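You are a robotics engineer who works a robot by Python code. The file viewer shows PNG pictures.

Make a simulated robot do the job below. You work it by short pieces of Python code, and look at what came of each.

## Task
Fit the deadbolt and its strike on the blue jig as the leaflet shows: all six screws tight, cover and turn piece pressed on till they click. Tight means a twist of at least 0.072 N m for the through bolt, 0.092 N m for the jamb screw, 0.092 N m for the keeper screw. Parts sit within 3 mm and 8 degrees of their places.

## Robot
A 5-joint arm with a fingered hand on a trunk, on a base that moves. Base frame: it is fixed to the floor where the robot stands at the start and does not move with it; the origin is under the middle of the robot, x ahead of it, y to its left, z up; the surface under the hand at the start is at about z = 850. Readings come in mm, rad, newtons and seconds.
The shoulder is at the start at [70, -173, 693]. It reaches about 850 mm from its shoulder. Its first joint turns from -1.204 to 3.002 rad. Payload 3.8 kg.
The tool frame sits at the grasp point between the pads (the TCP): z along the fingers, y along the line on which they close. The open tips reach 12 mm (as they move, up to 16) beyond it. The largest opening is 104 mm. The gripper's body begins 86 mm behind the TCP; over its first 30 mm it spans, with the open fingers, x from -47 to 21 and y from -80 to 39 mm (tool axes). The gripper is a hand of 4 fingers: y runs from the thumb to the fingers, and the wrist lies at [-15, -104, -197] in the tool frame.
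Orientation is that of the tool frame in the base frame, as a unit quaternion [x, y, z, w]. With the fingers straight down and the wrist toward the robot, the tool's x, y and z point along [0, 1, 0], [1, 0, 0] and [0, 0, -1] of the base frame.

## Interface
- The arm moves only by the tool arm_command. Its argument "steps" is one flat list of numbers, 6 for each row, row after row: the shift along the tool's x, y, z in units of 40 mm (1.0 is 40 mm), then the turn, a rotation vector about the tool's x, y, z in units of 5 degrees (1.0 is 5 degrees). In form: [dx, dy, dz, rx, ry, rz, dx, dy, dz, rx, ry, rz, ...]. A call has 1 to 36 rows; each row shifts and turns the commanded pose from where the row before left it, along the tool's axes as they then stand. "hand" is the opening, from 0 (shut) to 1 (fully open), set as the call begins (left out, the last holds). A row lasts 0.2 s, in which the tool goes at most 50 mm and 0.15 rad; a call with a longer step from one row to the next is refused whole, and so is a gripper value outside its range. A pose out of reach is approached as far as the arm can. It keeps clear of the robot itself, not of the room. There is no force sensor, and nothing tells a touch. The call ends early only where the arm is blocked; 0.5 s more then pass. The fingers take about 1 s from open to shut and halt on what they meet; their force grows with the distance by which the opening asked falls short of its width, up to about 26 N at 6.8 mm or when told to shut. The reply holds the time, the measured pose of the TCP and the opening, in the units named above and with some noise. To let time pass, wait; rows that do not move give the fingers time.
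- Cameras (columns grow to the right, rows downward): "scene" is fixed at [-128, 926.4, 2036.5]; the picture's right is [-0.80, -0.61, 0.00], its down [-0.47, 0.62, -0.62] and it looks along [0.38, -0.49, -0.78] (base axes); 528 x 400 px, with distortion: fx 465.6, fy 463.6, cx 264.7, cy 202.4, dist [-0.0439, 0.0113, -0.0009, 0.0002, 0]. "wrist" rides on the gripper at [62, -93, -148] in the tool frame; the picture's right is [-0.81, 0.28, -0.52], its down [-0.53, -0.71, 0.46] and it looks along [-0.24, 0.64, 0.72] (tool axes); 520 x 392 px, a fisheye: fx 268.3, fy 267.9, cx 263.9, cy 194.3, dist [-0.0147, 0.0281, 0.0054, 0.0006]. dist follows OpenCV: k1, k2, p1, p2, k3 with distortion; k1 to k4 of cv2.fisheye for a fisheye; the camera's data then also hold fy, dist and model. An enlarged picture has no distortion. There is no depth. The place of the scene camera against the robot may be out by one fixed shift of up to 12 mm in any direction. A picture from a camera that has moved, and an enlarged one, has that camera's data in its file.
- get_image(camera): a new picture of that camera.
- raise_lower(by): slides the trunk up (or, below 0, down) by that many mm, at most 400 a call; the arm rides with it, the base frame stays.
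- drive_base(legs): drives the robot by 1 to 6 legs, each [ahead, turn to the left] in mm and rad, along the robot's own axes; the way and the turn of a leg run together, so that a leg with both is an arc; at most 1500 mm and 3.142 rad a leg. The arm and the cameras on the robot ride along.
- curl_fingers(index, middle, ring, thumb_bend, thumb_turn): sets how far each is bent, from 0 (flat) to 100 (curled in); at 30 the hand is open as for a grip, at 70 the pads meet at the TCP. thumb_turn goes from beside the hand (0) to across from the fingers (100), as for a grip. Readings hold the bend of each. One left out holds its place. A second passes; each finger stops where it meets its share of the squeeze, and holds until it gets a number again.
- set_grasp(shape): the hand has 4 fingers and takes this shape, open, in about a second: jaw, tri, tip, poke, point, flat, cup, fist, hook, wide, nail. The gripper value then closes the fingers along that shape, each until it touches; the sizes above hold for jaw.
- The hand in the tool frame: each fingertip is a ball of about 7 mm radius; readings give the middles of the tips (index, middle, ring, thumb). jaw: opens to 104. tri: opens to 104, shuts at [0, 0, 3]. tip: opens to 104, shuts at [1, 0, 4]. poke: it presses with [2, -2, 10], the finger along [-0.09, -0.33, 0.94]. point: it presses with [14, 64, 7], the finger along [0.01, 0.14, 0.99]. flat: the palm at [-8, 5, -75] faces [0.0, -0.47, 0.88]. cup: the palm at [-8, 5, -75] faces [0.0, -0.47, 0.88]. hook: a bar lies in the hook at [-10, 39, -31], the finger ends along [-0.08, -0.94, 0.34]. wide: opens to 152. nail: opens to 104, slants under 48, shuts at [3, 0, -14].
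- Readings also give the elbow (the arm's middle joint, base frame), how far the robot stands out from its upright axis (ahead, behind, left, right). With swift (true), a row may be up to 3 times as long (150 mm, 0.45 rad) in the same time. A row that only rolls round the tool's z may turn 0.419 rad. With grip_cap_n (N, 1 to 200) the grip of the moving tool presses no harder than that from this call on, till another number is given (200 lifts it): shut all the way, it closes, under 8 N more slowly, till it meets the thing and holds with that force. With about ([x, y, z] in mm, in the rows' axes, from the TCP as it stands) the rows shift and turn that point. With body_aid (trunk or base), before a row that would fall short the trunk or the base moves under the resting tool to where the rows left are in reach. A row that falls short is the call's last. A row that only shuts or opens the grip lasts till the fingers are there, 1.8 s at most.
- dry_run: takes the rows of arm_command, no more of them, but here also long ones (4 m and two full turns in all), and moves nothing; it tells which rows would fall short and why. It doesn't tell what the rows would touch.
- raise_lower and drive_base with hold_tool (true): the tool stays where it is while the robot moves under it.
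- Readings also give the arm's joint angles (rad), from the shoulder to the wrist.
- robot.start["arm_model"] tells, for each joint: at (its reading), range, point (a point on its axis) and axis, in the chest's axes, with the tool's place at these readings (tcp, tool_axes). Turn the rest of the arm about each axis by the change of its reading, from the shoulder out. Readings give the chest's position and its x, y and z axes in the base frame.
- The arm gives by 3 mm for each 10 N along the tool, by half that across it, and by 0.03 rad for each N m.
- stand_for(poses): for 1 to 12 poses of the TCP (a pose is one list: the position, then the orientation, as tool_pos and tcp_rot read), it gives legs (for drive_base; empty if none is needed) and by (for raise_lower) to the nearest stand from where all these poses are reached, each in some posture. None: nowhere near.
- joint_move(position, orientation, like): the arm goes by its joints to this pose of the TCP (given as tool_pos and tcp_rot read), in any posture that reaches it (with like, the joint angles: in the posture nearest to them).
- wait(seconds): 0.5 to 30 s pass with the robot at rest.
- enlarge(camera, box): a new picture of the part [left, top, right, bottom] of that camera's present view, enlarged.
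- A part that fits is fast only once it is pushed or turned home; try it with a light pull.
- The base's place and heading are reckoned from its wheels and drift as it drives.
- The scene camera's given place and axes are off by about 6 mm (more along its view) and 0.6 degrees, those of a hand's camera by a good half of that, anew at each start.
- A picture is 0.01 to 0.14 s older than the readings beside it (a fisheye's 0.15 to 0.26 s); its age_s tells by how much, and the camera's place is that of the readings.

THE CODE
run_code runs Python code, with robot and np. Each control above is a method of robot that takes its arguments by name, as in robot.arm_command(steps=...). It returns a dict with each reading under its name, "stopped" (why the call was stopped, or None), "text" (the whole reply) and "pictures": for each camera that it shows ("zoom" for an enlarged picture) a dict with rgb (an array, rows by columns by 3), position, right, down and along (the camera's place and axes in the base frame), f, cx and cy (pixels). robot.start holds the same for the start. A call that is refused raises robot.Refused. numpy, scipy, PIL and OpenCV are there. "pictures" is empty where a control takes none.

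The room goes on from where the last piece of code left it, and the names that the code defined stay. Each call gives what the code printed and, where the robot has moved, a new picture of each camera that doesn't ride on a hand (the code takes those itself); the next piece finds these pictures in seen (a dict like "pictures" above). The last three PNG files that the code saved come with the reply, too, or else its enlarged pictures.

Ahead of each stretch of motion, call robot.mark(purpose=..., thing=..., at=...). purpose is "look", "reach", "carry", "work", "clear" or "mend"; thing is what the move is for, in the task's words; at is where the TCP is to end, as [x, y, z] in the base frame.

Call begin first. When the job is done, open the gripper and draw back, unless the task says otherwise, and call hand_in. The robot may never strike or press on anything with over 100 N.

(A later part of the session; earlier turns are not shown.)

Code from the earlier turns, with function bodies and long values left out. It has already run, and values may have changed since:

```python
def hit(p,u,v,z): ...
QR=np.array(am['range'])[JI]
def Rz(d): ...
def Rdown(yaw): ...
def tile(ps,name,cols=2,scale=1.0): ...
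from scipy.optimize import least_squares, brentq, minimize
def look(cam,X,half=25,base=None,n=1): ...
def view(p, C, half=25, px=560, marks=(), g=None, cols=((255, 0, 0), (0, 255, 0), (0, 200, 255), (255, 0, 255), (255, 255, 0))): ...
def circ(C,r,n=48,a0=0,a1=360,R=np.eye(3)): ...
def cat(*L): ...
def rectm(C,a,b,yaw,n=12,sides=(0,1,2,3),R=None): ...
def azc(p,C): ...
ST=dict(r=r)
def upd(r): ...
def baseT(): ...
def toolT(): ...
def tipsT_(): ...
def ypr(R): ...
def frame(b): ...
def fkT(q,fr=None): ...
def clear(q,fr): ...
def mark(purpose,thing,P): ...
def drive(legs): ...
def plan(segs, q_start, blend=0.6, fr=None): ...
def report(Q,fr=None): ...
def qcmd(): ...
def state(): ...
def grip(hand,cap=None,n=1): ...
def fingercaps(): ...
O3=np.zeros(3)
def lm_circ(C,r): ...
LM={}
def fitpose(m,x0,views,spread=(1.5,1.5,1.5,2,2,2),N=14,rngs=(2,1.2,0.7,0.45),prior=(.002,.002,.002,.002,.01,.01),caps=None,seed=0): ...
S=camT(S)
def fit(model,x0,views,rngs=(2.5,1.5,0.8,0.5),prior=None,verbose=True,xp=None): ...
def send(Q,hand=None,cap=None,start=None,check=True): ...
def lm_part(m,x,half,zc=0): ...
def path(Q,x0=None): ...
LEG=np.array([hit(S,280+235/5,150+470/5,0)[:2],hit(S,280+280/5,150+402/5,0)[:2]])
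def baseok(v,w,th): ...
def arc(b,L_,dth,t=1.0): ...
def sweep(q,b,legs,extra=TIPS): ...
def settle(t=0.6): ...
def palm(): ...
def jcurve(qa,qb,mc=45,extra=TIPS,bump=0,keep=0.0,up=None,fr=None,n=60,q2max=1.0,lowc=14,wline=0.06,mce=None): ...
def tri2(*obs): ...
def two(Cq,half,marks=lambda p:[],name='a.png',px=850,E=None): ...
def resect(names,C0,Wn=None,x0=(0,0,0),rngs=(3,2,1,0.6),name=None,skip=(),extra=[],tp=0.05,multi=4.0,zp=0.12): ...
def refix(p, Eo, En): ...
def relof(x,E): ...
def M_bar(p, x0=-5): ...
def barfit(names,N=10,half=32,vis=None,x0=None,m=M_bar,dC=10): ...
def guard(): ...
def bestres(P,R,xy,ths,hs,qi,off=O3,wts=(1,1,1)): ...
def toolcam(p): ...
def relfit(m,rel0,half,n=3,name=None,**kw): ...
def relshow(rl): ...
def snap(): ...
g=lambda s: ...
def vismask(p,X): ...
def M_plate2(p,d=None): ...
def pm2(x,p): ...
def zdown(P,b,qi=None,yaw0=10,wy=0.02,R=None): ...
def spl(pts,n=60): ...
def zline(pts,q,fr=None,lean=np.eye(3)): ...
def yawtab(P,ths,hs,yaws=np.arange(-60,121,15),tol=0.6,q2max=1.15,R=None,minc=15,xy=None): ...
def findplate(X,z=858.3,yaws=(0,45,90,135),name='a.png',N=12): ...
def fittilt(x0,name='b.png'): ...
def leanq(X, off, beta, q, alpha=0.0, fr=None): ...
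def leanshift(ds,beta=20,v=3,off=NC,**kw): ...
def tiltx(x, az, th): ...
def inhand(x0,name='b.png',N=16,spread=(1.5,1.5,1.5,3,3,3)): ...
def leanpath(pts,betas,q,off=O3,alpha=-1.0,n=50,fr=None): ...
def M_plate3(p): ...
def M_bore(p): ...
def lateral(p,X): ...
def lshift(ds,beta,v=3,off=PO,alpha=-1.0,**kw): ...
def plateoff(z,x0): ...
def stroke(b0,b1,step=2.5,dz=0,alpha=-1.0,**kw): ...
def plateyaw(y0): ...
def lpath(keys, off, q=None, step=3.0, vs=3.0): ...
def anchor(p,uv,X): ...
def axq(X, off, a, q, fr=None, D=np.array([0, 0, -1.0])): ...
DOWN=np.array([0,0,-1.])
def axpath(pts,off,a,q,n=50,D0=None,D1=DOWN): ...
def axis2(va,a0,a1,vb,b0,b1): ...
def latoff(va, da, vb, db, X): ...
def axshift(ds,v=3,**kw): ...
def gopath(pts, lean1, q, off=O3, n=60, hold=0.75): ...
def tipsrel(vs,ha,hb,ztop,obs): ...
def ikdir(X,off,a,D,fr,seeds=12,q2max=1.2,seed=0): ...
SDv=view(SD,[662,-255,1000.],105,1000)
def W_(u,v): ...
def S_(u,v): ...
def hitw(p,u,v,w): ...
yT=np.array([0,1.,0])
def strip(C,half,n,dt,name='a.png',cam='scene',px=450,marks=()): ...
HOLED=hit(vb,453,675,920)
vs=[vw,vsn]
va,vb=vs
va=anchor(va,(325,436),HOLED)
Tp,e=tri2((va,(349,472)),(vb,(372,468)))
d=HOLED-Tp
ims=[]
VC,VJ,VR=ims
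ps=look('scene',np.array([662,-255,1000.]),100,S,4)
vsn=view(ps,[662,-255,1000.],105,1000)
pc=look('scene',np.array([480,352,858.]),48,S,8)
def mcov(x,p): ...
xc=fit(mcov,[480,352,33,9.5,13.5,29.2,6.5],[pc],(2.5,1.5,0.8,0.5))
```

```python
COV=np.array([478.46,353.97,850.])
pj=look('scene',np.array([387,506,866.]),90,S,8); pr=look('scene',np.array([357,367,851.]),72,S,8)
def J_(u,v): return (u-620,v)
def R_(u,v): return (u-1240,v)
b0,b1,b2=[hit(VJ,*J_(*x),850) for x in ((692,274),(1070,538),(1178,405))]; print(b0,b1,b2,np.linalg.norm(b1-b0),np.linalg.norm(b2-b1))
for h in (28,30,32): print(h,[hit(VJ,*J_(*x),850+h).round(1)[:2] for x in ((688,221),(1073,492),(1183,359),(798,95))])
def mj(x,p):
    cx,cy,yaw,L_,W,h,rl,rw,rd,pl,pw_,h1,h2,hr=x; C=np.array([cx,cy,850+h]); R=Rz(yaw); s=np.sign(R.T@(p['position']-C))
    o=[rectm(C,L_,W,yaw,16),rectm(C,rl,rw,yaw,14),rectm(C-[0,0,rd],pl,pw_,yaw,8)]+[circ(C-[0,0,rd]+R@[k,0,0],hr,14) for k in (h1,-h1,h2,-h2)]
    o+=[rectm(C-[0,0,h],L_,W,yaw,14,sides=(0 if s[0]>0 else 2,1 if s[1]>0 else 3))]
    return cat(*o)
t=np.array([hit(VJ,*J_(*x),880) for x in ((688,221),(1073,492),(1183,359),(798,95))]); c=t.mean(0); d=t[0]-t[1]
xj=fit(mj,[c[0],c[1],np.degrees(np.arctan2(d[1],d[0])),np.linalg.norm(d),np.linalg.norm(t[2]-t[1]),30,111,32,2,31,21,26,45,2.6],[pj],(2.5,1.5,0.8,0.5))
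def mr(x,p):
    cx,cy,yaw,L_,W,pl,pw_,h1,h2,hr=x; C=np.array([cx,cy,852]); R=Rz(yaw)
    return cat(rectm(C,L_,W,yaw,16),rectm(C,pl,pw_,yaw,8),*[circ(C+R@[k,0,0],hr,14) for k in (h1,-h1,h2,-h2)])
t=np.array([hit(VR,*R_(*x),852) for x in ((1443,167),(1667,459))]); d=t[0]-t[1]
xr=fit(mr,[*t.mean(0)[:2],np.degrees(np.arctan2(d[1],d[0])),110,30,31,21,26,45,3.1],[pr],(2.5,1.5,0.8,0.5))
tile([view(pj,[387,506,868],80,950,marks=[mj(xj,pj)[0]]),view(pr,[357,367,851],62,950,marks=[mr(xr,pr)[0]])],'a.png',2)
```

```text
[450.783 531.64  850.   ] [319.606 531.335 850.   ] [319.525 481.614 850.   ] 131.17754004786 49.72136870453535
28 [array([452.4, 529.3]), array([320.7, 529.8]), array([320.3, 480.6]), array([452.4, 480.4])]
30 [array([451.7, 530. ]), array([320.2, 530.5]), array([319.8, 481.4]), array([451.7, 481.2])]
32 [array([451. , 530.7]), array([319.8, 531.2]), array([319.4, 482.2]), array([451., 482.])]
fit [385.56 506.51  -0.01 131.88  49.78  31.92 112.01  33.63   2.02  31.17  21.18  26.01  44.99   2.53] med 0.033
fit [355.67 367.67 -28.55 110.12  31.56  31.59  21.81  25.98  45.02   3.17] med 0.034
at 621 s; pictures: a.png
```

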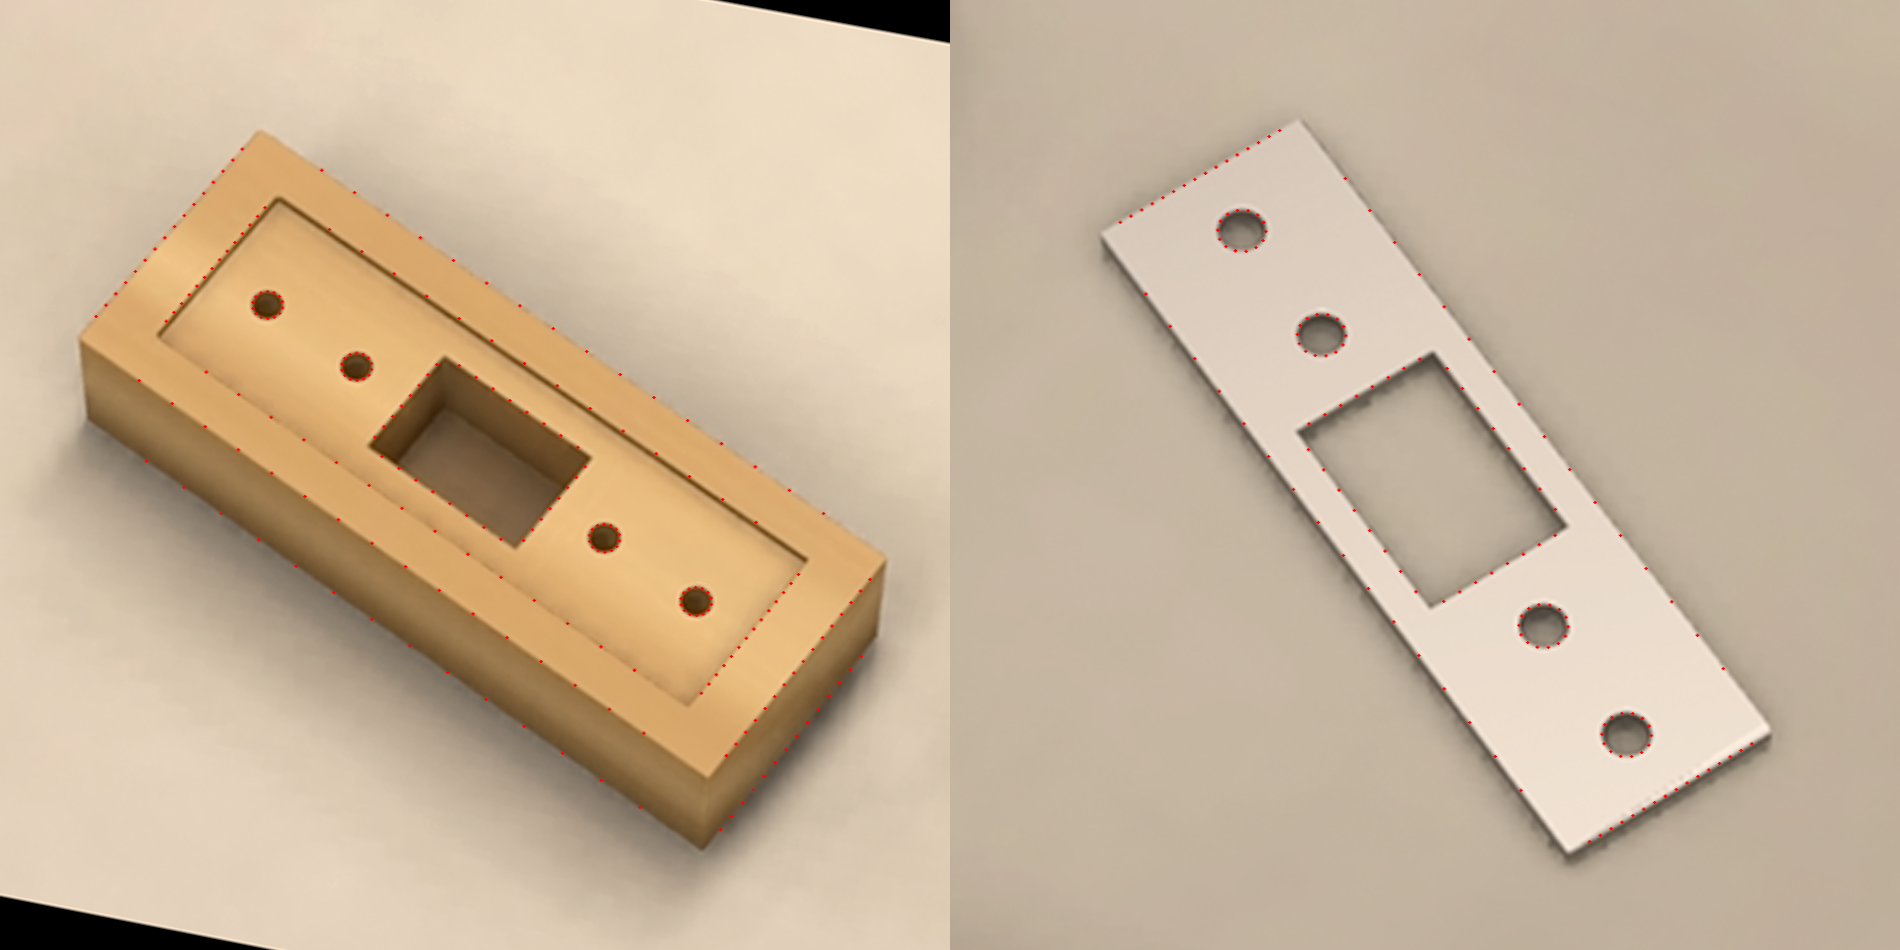

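```python
import time
print(LEG)
JAMB0=np.array([385.56,506.51,850.]); REIN0=np.array([355.67,367.67,850.,-28.55]); JC=np.array([390.3,206.8,894.])
SEEDS=[np.array(s) for s in ([0.1,0.1,1.9,-1.3,0.0],[0.3,0.6,1.2,-1.3,0.8],[0.3,0.1,1.4,-1.0,-0.8],[-0.3,0.9,1.9,-0.8,1.2])]
def iks(X,a,D,fr,off=O3,q2min=-0.13,q2max=1.15,minc=15,seeds=None):
    out=[]; lo=QR[:,0]+0.03; hi=QR[:,1]-0.03; lo=lo.copy(); hi=hi.copy(); lo[1]=q2min; hi[1]=q2max; X=np.asarray(X,float); D=np.asarray(D,float)
    def f(q):
        P,R=fkT(q,fr); return np.r_[P+R@off-X,(R@a-D)*100]
    for s0 in (SEEDS if seeds is None else seeds):
        s=least_squares(f,np.clip(s0,lo+0.01,hi-0.01),bounds=(lo,hi),max_nfev=25)
        if s.cost<0.1 and all(abs(s.x-o).max()>0.1 for o in out) and clear(s.x,fr)[0]>minc: out.append(s.x)
        if out: break
    return out
zT=np.array([0,0,1.])
def yawof(R): return np.degrees(np.arctan2(R[1,1],R[0,1]))
def betaof(R): dz=R.T@DOWN; return np.degrees(np.arctan2(-dz[0],dz[2]))
def zyaw(X,b):
    fr=frame(b); s=iks(X,zT,DOWN,fr); return yawof(fkT(s[0],fr)[1]) if s else np.nan
def ybeta(X,yaw,b):
    fr=frame(b); s=iks(X,yT,Rz(yaw)[:,0],fr); return betaof(fkT(s[0],fr)[1]) if s else np.nan
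t0=time.time()
for v,w in ((-25,-239),(40,-150),(80,-100)):
  print('base',v,w)
  for th in (30,40,50,60,70,80,90,100):
    if not baseok(v,w,th): continue
    s=f' th{th}'
    for h in (1300,1440):
        b=[v,w,th,h]; s+=f" | h{h} cov {zyaw(COV+[0,0,12],b):4.0f} door {zyaw([391,72,943],b):4.0f} Jz {zyaw(JC,b):4.0f} Jb90 {ybeta(JC-[0,0,12],90,b):4.0f} J0b90 {ybeta(JAMB0+[0,0,20],90,b):4.0f} Rb {ybeta(REIN0[:3]+[0,0,4],61.5,b):4.0f}"
    print(s)
print(time.time()-t0)
```

```text
[[ 321.383 -439.889]
 [ 308.519 -542.943]]
base -25 -239
 th30 | h1300 cov  nan door  nan Jz  nan Jb90  nan J0b90  nan Rb  nan | h1440 cov  nan door  nan Jz  nan Jb90  nan J0b90  nan Rb  nan
 th40 | h1300 cov  nan door  nan Jz  nan Jb90  nan J0b90  nan Rb  nan | h1440 cov  nan door  nan Jz  nan Jb90  nan J0b90  nan Rb  nan
 th50 | h1300 cov  nan door   58 Jz  nan Jb90  nan J0b90  nan Rb  nan | h1440 cov  nan door   56 Jz  nan Jb90  nan J0b90  nan Rb  nan
 th60 | h1300 cov  nan door   48 Jz   63 Jb90  -20 J0b90  nan Rb  nan | h1440 cov  nan door   51 Jz   63 Jb90  -21 J0b90  nan Rb  nan
 th70 | h1300 cov   56 door   36 Jz   54 Jb90  -25 J0b90  nan Rb    6 | h1440 cov  nan door   47 Jz   58 Jb90  -23 J0b90  nan Rb  nan
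 th80 | h1300 cov   47 door   16 Jz   43 Jb90  -29 J0b90  nan Rb    1 | h1440 cov  nan door   41 Jz   52 Jb90  -24 J0b90  nan Rb  nan
 th90 | h1300 cov   34 door  nan Jz   23 Jb90  -33 J0b90  nan Rb   -5 | h1440 cov  nan door   33 Jz   45 Jb90  -25 J0b90  nan Rb   -1
 th100 | h1300 cov   13 door  nan Jz  nan Jb90  -35 J0b90  -25 Rb  -13 | h1440 cov  nan door   39 Jz   29 Jb90  -24 J0b90  nan Rb   -5
base 40 -150
 th30 | h1300 cov  nan door  nan Jz  nan Jb90  nan J0b90  nan Rb  nan | h1440 cov  nan door  nan Jz  nan Jb90  nan J0b90  nan Rb  nan
 th40 | h1300 cov  nan door  nan Jz  nan Jb90  nan J0b90  nan Rb  nan | h1440 cov  nan door  nan Jz  nan Jb90  nan J0b90  nan Rb  nan
 th50 | h1300 cov  nan door   57 Jz  nan Jb90  nan J0b90  nan Rb  nan | h1440 cov  nan door   55 Jz  nan Jb90  nan J0b90  nan Rb  nan
 th60 | h1300 cov   64 door  nan Jz   66 Jb90  -17 J0b90  nan Rb  nan | h1440 cov   63 door   54 Jz   65 Jb90  -19 J0b90  nan Rb  nan
 th70 | h1300 cov   56 door  nan Jz   58 Jb90  -21 J0b90   -9 Rb   10 | h1440 cov   59 door   55 Jz   62 Jb90  -20 J0b90  nan Rb    9
 th80 | h1300 cov   46 door  nan Jz   50 Jb90  -24 J0b90  -14 Rb    5 | h1440 cov   54 door   63 Jz   60 Jb90  -19 J0b90  nan Rb    7
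 th90 | h1300 cov   31 door  nan Jz   35 Jb90  -25 J0b90  -19 Rb   -2 | h1440 cov   47 door  nan Jz   60 Jb90  -17 J0b90  nan Rb    4
 th100 | h1300 cov  -10 door  nan Jz  nan Jb90  nan J0b90  -25 Rb   -9 | h1440 cov   35 door  -15 Jz   68 Jb90  -12 J0b90  -20 Rb    0
base 80 -100
 th30 | h1300 cov  nan door  nan Jz  nan Jb90  nan J0b90  nan Rb  nan | h1440 cov  nan door  nan Jz  nan Jb90  nan J0b90  nan Rb  nan
 th40 | h1300 cov  nan door  nan Jz  nan Jb90  nan J0b90  nan Rb  nan | h1440 cov  nan door  nan Jz  nan Jb90  nan J0b90  nan Rb  nan
 th50 | h1300 cov  nan door  nan Jz  nan Jb90  nan J0b90  nan Rb  nan | h1440 cov  nan door   54 Jz  nan Jb90  nan J0b90  nan Rb  nan
 th60 | h1300 cov   66 door  nan Jz   69 Jb90  nan J0b90  nan Rb  nan | h1440 cov   65 door   56 Jz   66 Jb90  nan J0b90  nan Rb  nan
 th70 | h1300 cov   58 door  nan Jz   63 Jb90  -18 J0b90   -6 Rb   13 | h1440 cov   61 door   62 Jz   65 Jb90  -17 J0b90  nan Rb   11
 th80 | h1300 cov   49 door  nan Jz   57 Jb90  -19 J0b90  -11 Rb    8 | h1440 cov   57 door   80 Jz   66 Jb90  -16 J0b90  -11 Rb   10
 th90 | h1300 cov   34 door  nan Jz   52 Jb90  -18 J0b90  -17 Rb    3 | h1440 cov   52 door  nan Jz   71 Jb90  -12 J0b90  -14 Rb    8
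25.286864280700684
at 621 s; pictures: none, as the robot has not moved
```

```python
v,w=40,-147
TPX=np.array([470.2,-320,890.])
for th in (0,10,20,30,40,50,60,70,80):
    s=f' th{th}'
    for h in (1300,1440):
        b=[v,w,th,h]; s+=f" | h{h} tp90 {ybeta(TPX,90,b):4.0f} tp0 {ybeta(TPX,0,b):4.0f} d90 {ybeta([391,72,965],90,b):4.0f} d0 {ybeta([391,72,965],0,b):4.0f} k90 {ybeta([358,-284,866],90,b):4.0f} k0 {ybeta([358,-284,866],0,b):4.0f} scr {zyaw([470,-207,885],b):4.0f} box {zyaw([548,-272,870],b):4.0f} drv {ybeta([665,-250,1035],12,b):4.0f}"
    print(s)
```

```text
th0 | h1300 tp90  nan tp0   -3 d90  nan d0  nan k90  nan k0    2 scr  nan box    6 drv  nan | h1440 tp90  nan tp0   -2 d90  nan d0  nan k90  nan k0    1 scr  nan box    4 drv  nan
 th10 | h1300 tp90  nan tp0   -7 d90  nan d0  nan k90  nan k0    3 scr   15 box   -2 drv  nan | h1440 tp90  nan tp0   -2 d90  nan d0  nan k90  nan k0    5 scr   13 box    2 drv  nan
 th20 | h1300 tp90  nan tp0  -11 d90  nan d0  nan k90  -46 k0  nan scr    9 box  -10 drv  nan | h1440 tp90  nan tp0   -1 d90  nan d0  nan k90  nan k0   11 scr   13 box   -1 drv  nan
 th30 | h1300 tp90  nan tp0  -14 d90  nan d0  nan k90  nan k0  nan scr    5 box  -23 drv  nan | h1440 tp90  -55 tp0    7 d90  nan d0  nan k90  nan k0   35 scr   15 box   -1 drv  nan
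 th40 | h1300 tp90  nan tp0  nan d90  nan d0  nan k90  nan k0  nan scr    2 box  nan drv  nan | h1440 tp90  -29 tp0  nan d90  nan d0  nan k90  -35 k0  nan scr   22 box    3 drv  nan
 th50 | h1300 tp90  nan tp0  nan d90  nan d0   62 k90  nan k0  nan scr  -21 box  nan drv  nan | h1440 tp90  nan tp0  nan d90  nan d0   63 k90  nan k0  nan scr   44 box  -55 drv  nan
 th60 | h1300 tp90  nan tp0  -42 d90  nan d0  nan k90  nan k0  nan scr  nan box  nan drv  nan | h1440 tp90  nan tp0  nan d90  -27 d0  nan k90  nan k0  nan scr  -63 box  -31 drv  -52
 th70 | h1300 tp90  nan tp0  nan d90  nan d0  nan k90  nan k0  nan scr  nan box  nan drv  nan | h1440 tp90  nan tp0  nan d90  -23 d0  nan k90  nan k0  nan scr  -44 box  -29 drv  -66
 th80 | h1300 tp90  nan tp0  nan d90  nan d0  nan k90  nan k0  nan scr  nan box  nan drv  nan | h1440 tp90  nan tp0  nan d90  -15 d0  nan k90  nan k0  nan scr  -37 box  nan drv  -78
at 621 s; pictures: none, as the robot has not moved
```

```python
q=qcmd(); Pc,Rc_=ST['cmd']; b=baseT()
b2=arc(b,122,20); print(b2); fr2=frame(b2)
qc_=iks(COV+[0,0,12],zT,DOWN,fr2)[0]; print(qc_.round(2),yawof(fkT(qc_,fr2)[1]))
qm=iks([470,225,1005],zT,DOWN,fr2)[0]; print(qm.round(2),fkT(qm)[0])
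qs1=axpath([Pc+[0,28,18],Pc+[-6,62,38]],O3,yT,q,n=14,D1=Rc_@yT)
qs2=jcurve(qs1[-1],qm); Q=plan([(qs1,22),(qs2,42)],q); report(Q); path(Q)
sweep(qm,b,[(122,20)])
```

```text
[  36.528 -133.273   70.138 1456.05 ]
[ 0.44  0.13  0.85 -0.66  0.2 ] 57.65584040706781
[ 0.02  0.31  1.9  -1.35  0.54] [ 505.844  -50.05  1004.899]
rows 11 clear (10, 'drv') end [ 505.8  -50.  1004.9] [24.32 -0.01  0.01] [ 0.02  0.31  1.9  -1.35  0.54]
[[ 668.6 -239.  1034.2    3.8   -1.5  -24.3    0.7]
 [ 668.3 -221.8 1045.     3.8   -1.6  -22.9    0.7]
 [ 666.1 -203.7 1056.     3.7   -1.7  -21.3    0.7]
 [ 659.8 -185.8 1063.1    4.3   -1.6  -19.6    0.6]
 [ 642.4 -166.2 1058.3    7.3   -0.7  -17.9    0.6]
 [ 615.6 -142.1 1047.1   11.8    0.4  -15.4    0.6]
 [ 586.1 -116.6 1035.3   16.1    1.1  -11.9    0.5]
 [ 556.6  -91.6 1023.8   19.7    1.2   -7.8    0.4]
 [ 531.   -70.5 1014.2   22.3    0.8   -4.     0.4]
 [ 512.9  -55.8 1007.6   23.8    0.3   -1.1    0.3]
 [ 505.8  -50.  1004.9   24.3   -0.     0.     0.3]]
sweep (75, 'leaflet2') low 59 end [  36.5 -133.3   70.1 1456. ]
at 621 s; pictures: scene
```

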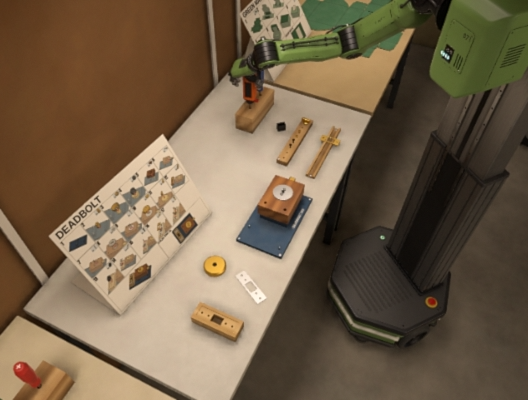

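```python
mark('clear','power driver',fkT(Q[-1])[0])
send(Q,hand=84/104)
mark('reach','cover',[470,225,1005])
drive([(122,20)]); upd(robot.set_grasp(shape='tri')); state()
LM['cover']=lm_circ([478.46,353.97,864.95],28.98); LM['cover']['half']=36
def M_jamb(p):
    s=np.sign(p['position']); o=[rectm([0,0,0],132,49.9,0,16),rectm([0,0,0],112,33.7,0,14),rectm([0,0,-2],31.2,21.2,0,8)]+[circ([k,0,-2],2.53,14) for k in (26,-26,45,-45)]
    o+=[rectm([0,0,-32],132,49.9,0,14,sides=(0 if s[0]>0 else 2,1 if s[1]>0 else 3))]; return cat(*o)
def M_rein(p): return cat(rectm([0,0,0],110.1,31.7,0,16),rectm([0,0,0],31.6,21.8,0,8),*[circ([k,0,0],3.17,14) for k in (26,-26,45,-45)])
LM['jamb']=lm_part(M_jamb,[385.56,506.51,881.92,0,0,0],75,-10); LM['rein']=lm_part(M_rein,[355.67,367.67,852,-28.55,0,0],60)
ST['E']=resect(['js0','js1','js2','js3','pin0','pin1','cover','jamb','rein'],toolT()[0],None,(1,1,1),extra=palm()[:1],multi=5,name='b.png')
ims=[]
for C,h in (([470,-320,882],30),([548,-272,862],30),([358,-284,863],45)):
    p=look('scene',np.array(C,float),h*1.15,S,6); ims.append(view(p,C,h,620))
VT,VB,VK=ims; tile(ims,'a.png',3)
```

```text
t 623.3 tool [ 506.52  -48.67 1004.15] ypr [24.34 -0.02  0.16] gap 82.7 base [ -24.11 -238.5    50.14 1456.05]
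base [  35.15  -136.398   70.141 1456.95 ]
t 625.8 tool [ 469.34  227.29 1005.65] ypr [44.31 -0.05  0.16] gap 104.0 base [  35.03 -132.4    70.17 1456.15]
resect [ 3.45  0.24  1.88 -0.02  0.12 -0.16] scores [0.58, 0.57, 0.54, 0.52] {'js2': 0.73, 'js3': 0.85, 'pin0': 0.21, 'pin1': 0.38, 'cover': 0.27, 'jamb': 0.75, 'rein': 0.89}
at 626 s; pictures: scene, b.png, a.png
```

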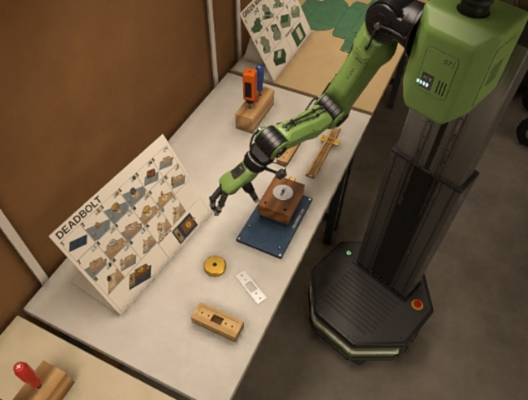

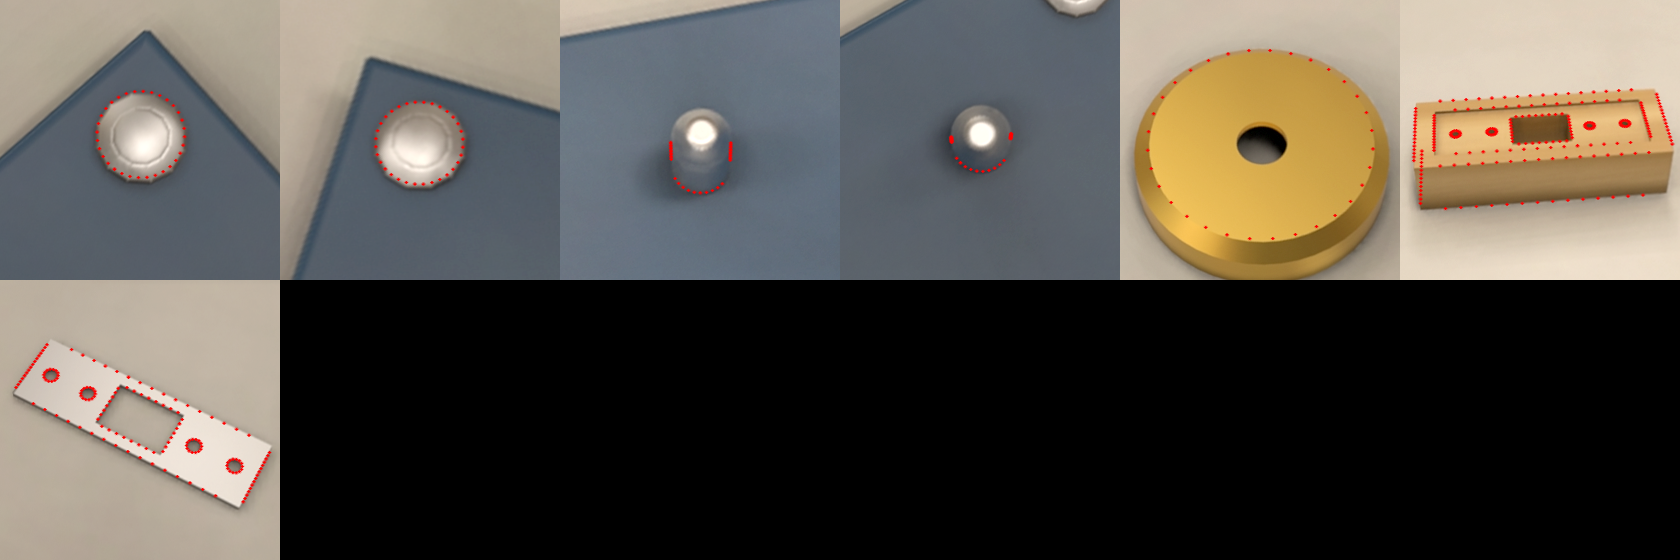

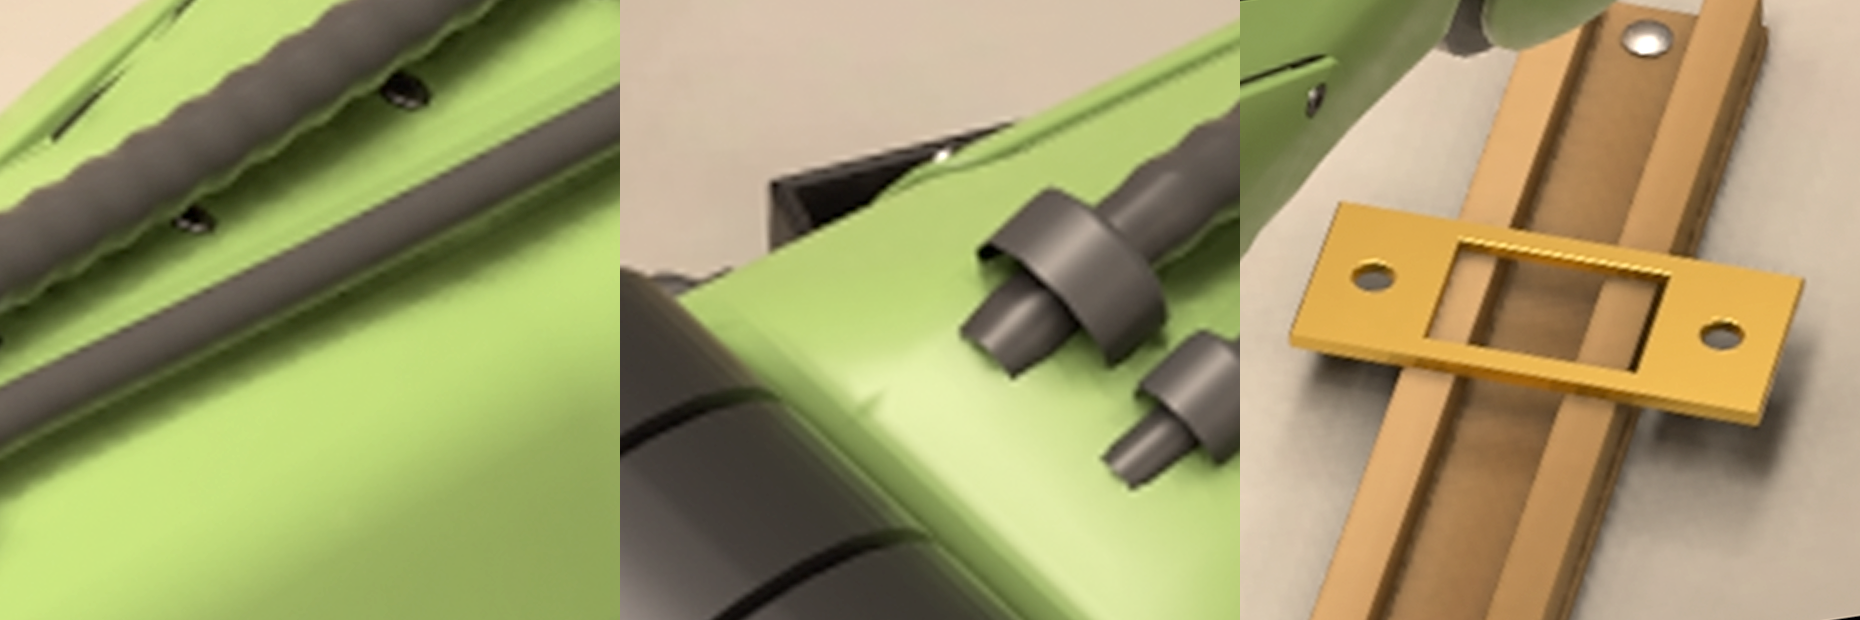

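```python
q=qcmd(); G=np.array([478.5+3.0,354+0.3,870.])
qs=gopath([[476,310,950],G+[0,-1,22]],(0,0),q); qs2=gopath([G],(0,0),qs[-1],n=8)
Q=plan([(qs,35),(qs2,10)],q); report(Q); mark('reach','cover',G)
send(Q,hand=80/104); settle(0.6); print(ST['r']['fingertips'])
ST['E']=resect(['cover','jamb','rein','js2','js3'],toolT()[0],None,(3,0.3,2),extra=palm()[:1],multi=3)
tp=tipsT_()-ST['E'][1][:3]; R=toolT()[1]; print(((tp-COV)@Rdown(ypr(R)[0])).round(1))
vs=two(COV+[0,0,10],60,marks=lambda p:[tp[[0,1,3]],circ(COV+[0,0,14.95],28.98)[0]],px=900)
```

```text
from lean -0.1 -0.1 yaw -> 56.4
from lean 0.0 0.0 yaw -> 56.9
rows 10 clear (38, 'leaflet2') end [481.5 354.3 870. ] [56.92 -0.    0.  ] [ 0.43  0.14  0.89 -0.69  0.21]
t 628.3 tool [480.44 355.39 869.35] ypr [57.19 -0.15 -0.06] gap 79.5 base [  35.01 -132.5    70.17 1456.15]
[[8.6, 47.8, 4.1], [-9.0, 47.6, 3.7], [-25.0, -7.1, -54.8], [0.3, -47.6, 3.6]]
resect [ 2.11  0.25  2.51 -0.08 -0.02 -0.36] scores [0.64, 0.63, 0.63, 0.63] {'cover': 0.28, 'jamb': 0.77, 'rein': 0.86}
[[  8.6  48.  -14.1]
 [ -9.   47.8 -14.5]
 [-25.   -7.  -72.9]
 [  0.3 -47.4 -14.4]]
at 629 s; pictures: scene, a.png
```

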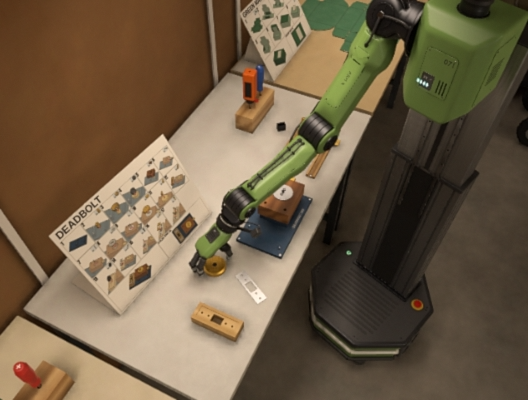

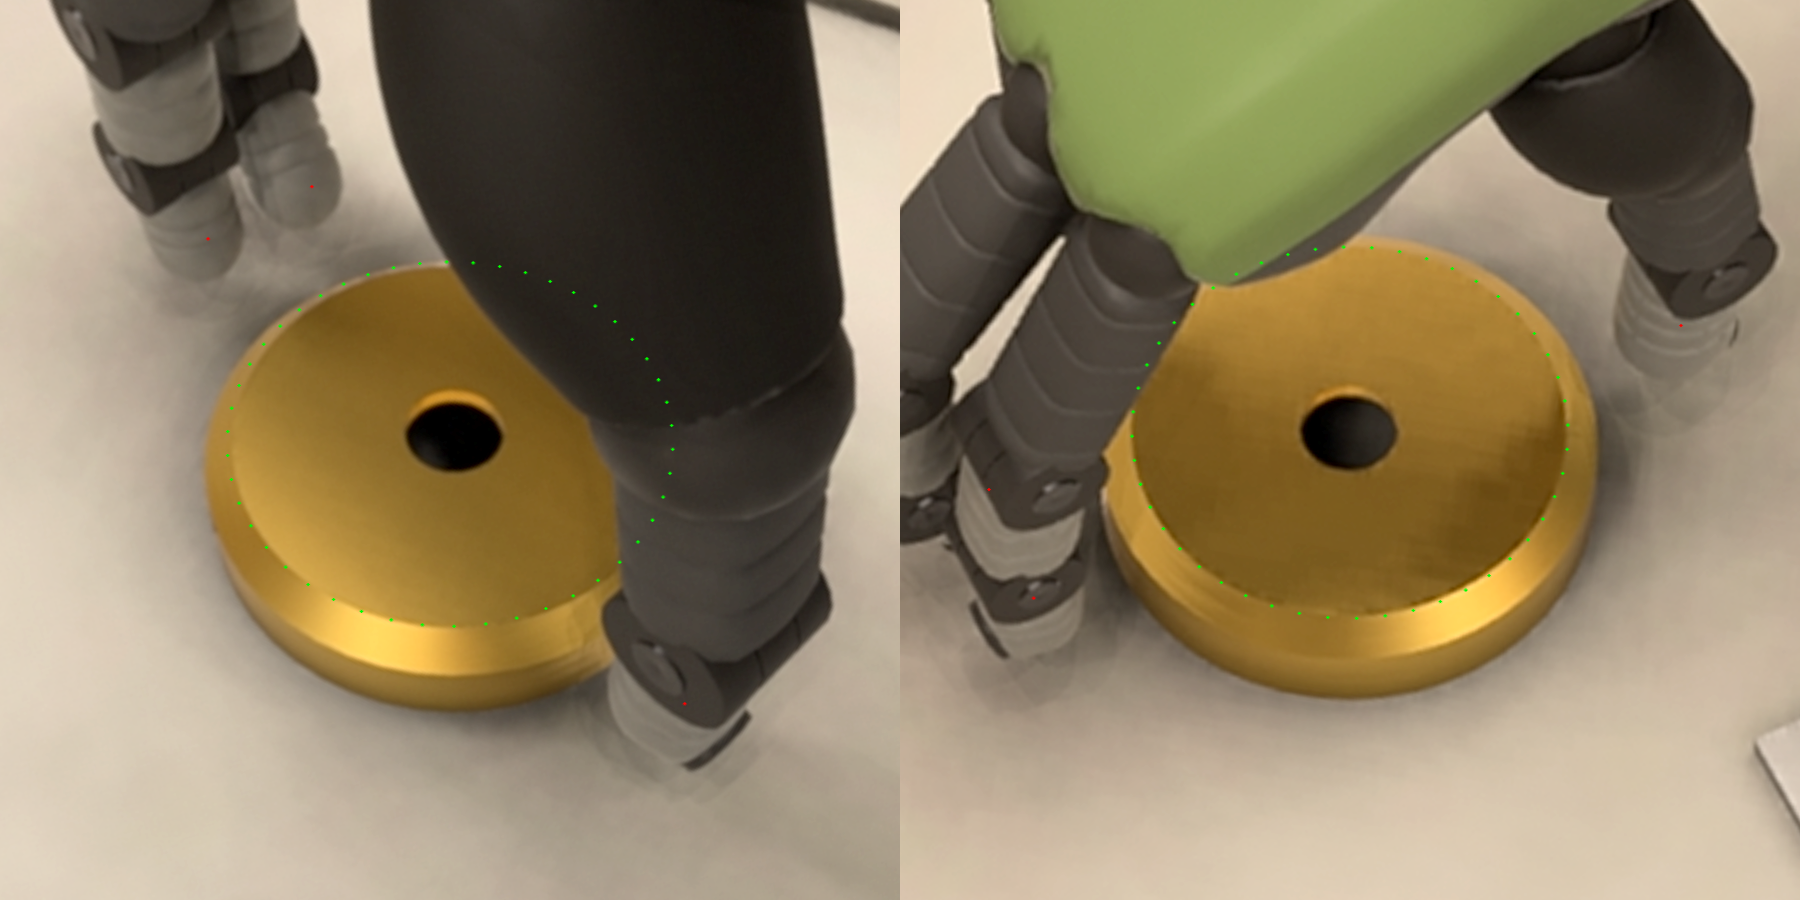

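```python
lshift([[0,0,-5.9]],0,v=3,off=O3,alpha=0,hand=74/104); settle(0.5); print(tipsT_()[[0,1,3]].round(1))
grip(0,cap=12); settle(0.5); print(ST['r']['finger_gap'],ST['r']['fingertips'],(tipsT_()-ST['E'][1][:3])[[0,1,3]].round(1))
vs=two(COV+[0,0,10],55,px=900)
```

```text
t 629.6 tool [481.4  353.56 863.35] ypr [57.08 -0.04 -0.11] gap 69.3 base [  34.99 -132.59   70.16 1456.15]
[[497.7 394.8 860. ]
 [512.1 385.9 859.1]
 [457.5 316.7 860.5]]
t 631.4 tool [481.42 353.66 863.55] ypr [57.08 -0.15 -0.06] gap 60.0 base [  35.09 -132.61   70.16 1456.25]
[[9.2, 37.4, 4.3], [-9.3, 38.0, 4.3], [-24.8, -7.2, -60.2], [0.0, -37.8, 3.0]] [47.0, 46.0, 98.0, 47.0, 100.0]
59.1 [[9.2, 37.4, 4.3], [-9.3, 38.0, 4.3], [-25.1, -6.3, -63.6], [0.0, -37.8, 3.0]] [[491.9 389.9 856.6]
 [507.8 380.3 856.6]
 [458.8 321.8 858. ]]
at 632 s; pictures: scene, a.png
```

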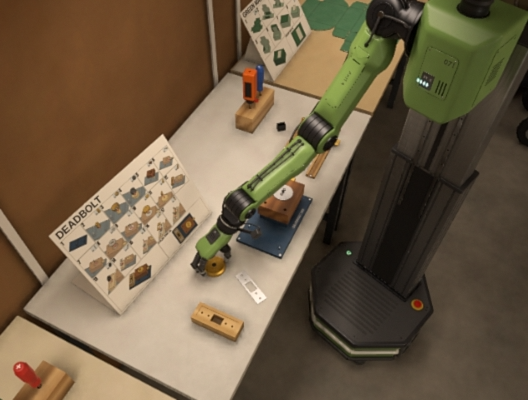

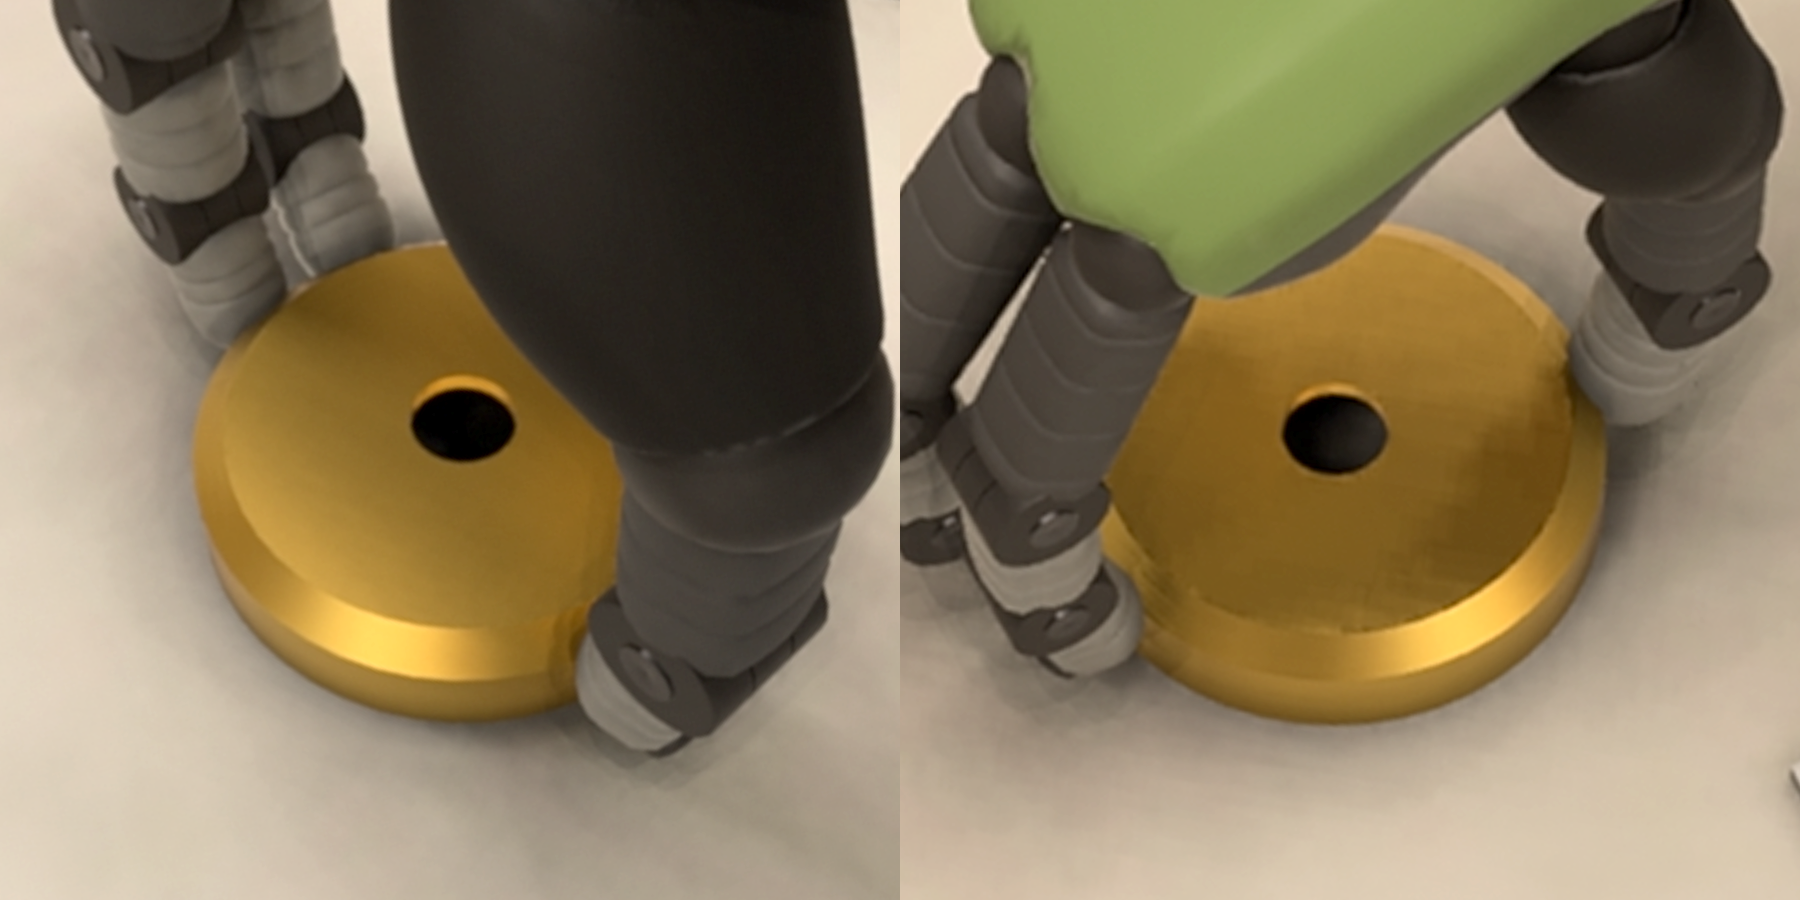

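```python
def M_cover(p):
    az=np.degrees(np.arctan2(p['position'][1],p['position'][0]))
    return cat(circ([0,0,0],33.05,30,az-70,az+70),circ([0,0,10.9],33.05,40,az-100,az+100),circ([0,0,14.95],28.98,50),circ([0,0,14.95],6.5,24))
mark('carry','cover',[391,72,955])
lshift([[0,0,4],[0,0,12]],0,v=6,off=O3,alpha=0); settle(0.5); print(ST['r']['finger_gap'],ST['r']['fingertips'])
vs=two(COV+[0,0,26],55,px=900); V=ST['views']
x=fitpose(M_cover,[479.3,354.5,866,0,0,0],[V[1]],spread=(1,1,1,0,1,1),N=8,prior=(.002,.002,.002,50,.01,.01),caps=fingercaps()+palm())
print(x.round(2))
```

```text
t 632.8 tool [481.72 354.62 880.65] ypr [57.08  0.11 -0.04] gap 58.9 base [  35.09 -132.61   70.17 1456.15]
58.9 [[9.2, 37.4, 4.3], [-9.3, 38.0, 4.3], [-24.8, -3.6, -65.7], [0.0, -37.8, 3.0]]
  score 0.600 [480.39 354.09 863.85   0.     0.47   1.18]
  score 0.600 [480.25 354.33 864.29   0.     0.6    1.07]
  score 0.599 [480.06 354.61 864.79   0.     0.62   1.14]
[480.39 354.09 863.85   0.     0.47   1.18]
at 633 s; pictures: scene, a.png
```

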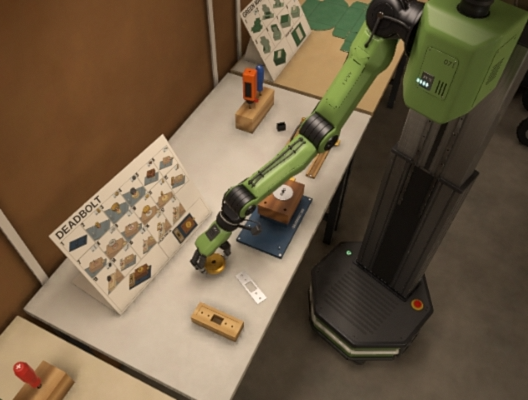

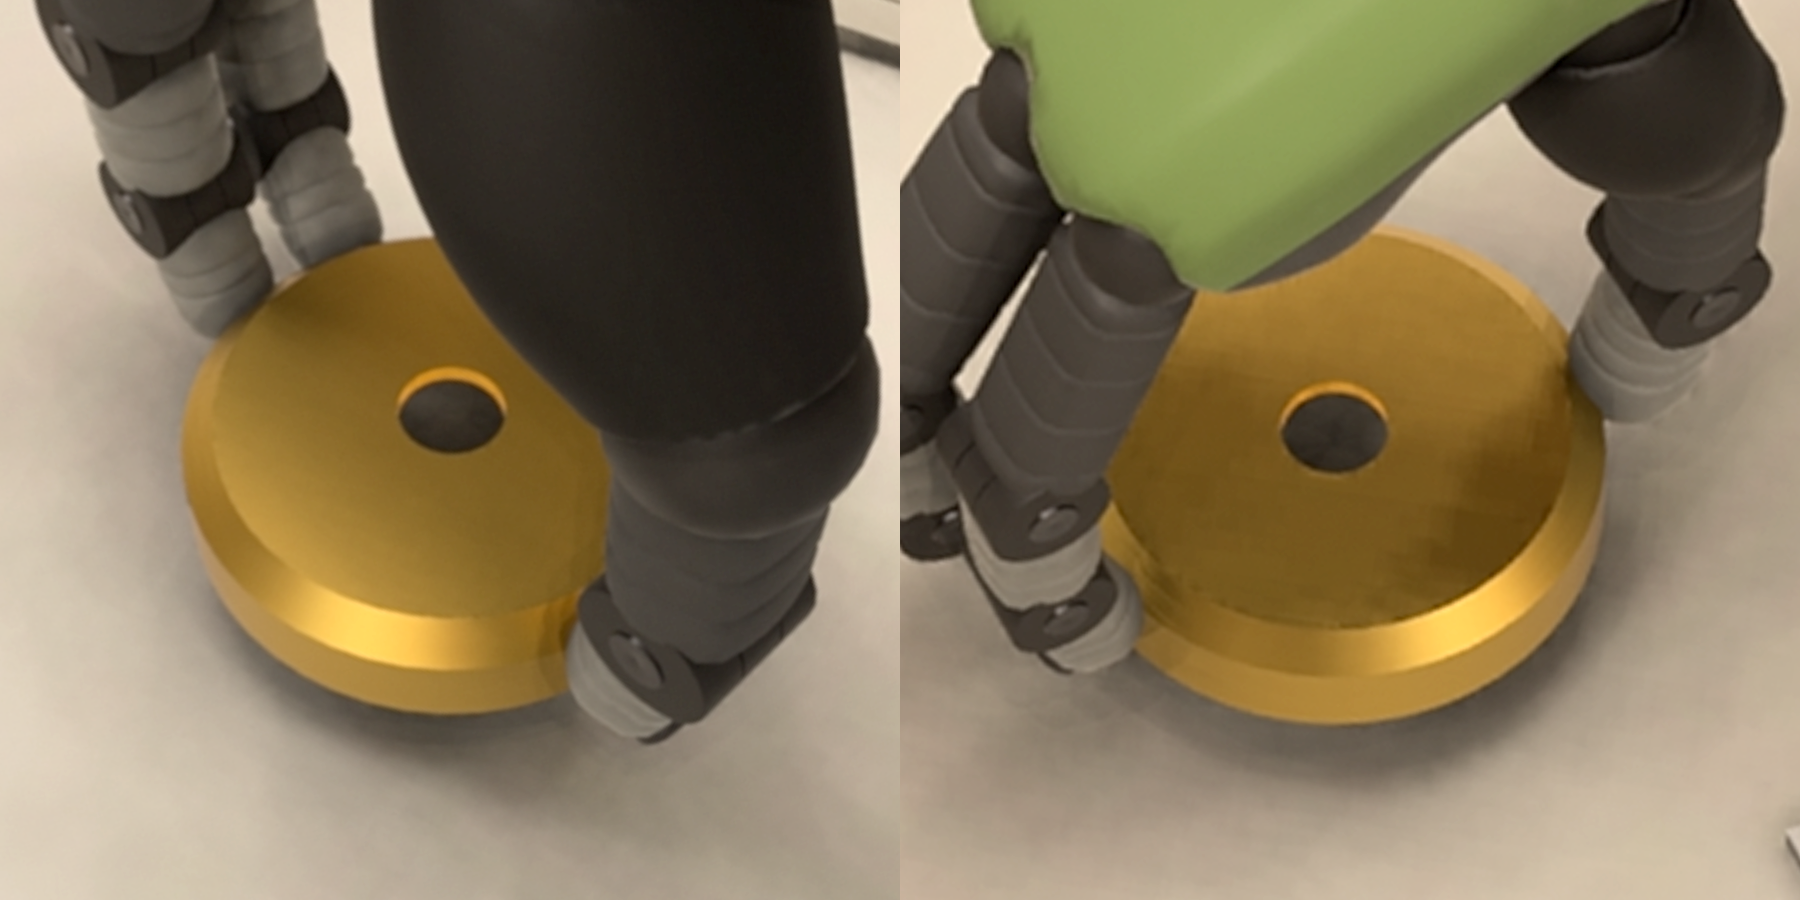

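```python
q=qcmd(); G=np.array([390.9+2.0,71.9+0.3,953.5])
qs=gopath([[472,335,915],[440,230,975],[402,105,990],G+[0,1,16]],(0,0),q); qs2=gopath([G],(0,0),qs[-1],n=8)
Q=plan([(qs,30),(qs2,7)],q); report(Q); path(Q); mark('carry','cover',G)
send(Q); settle(0.6); print(ST['r']['finger_gap'],ST['r']['fingertips'])
vs=two(np.array([391,72,940]),60,px=900)
```

```text
from lean -0.0 0.0 yaw -> 53.1
from lean 0.0 0.0 yaw -> 54.1
rows 16 clear (40, 'leaflet2') end [392.9  72.2 953.5] [54.1 -0.  -0. ] [-0.56  0.42  2.17 -1.02  0.61]
[[479.8 351.3 886.   56.6  -0.   -0.    0.1]
 [476.  343.4 901.4  56.3  -0.   -0.    0.2]
 [470.4 330.1 920.1  55.7  -0.   -0.    0.2]
 [463.8 310.8 937.5  54.8  -0.   -0.    0.2]
 [456.5 286.7 952.   53.7  -0.   -0.    0.2]
 [449.  260.5 963.5  52.6   0.   -0.    0.2]
 [441.3 233.6 973.5  51.4   0.   -0.    0.2]
 [433.3 206.6 982.7  50.3   0.   -0.    0.3]
 [425.1 179.3 990.6  49.4   0.   -0.    0.3]
 [416.5 151.5 995.3  48.9   0.   -0.    0.3]
 [408.  123.6 994.1  49.2   0.   -0.    0.4]
 [400.3  98.1 985.2  50.6   0.   -0.    0.4]
 [394.9  80.1 974.4  52.3   0.   -0.    0.4]
 [393.   73.5 966.6  53.3   0.   -0.    0.4]
 [392.9  72.6 959.8  53.7  -0.   -0.    0.4]
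 [392.9  72.2 953.5  54.1  -0.   -0.    0.4]]
t 637.0 tool [393.21  72.16 951.45] ypr [54.04 -0.16  0.2 ] gap 59.1 base [  35.07 -132.71   70.17 1456.15]
59.1 [[9.2, 37.4, 4.3], [-9.0, 36.7, 4.1], [-24.8, -3.6, -65.7], [0.0, -37.8, 3.0]]
at 638 s; pictures: scene, a.png
```

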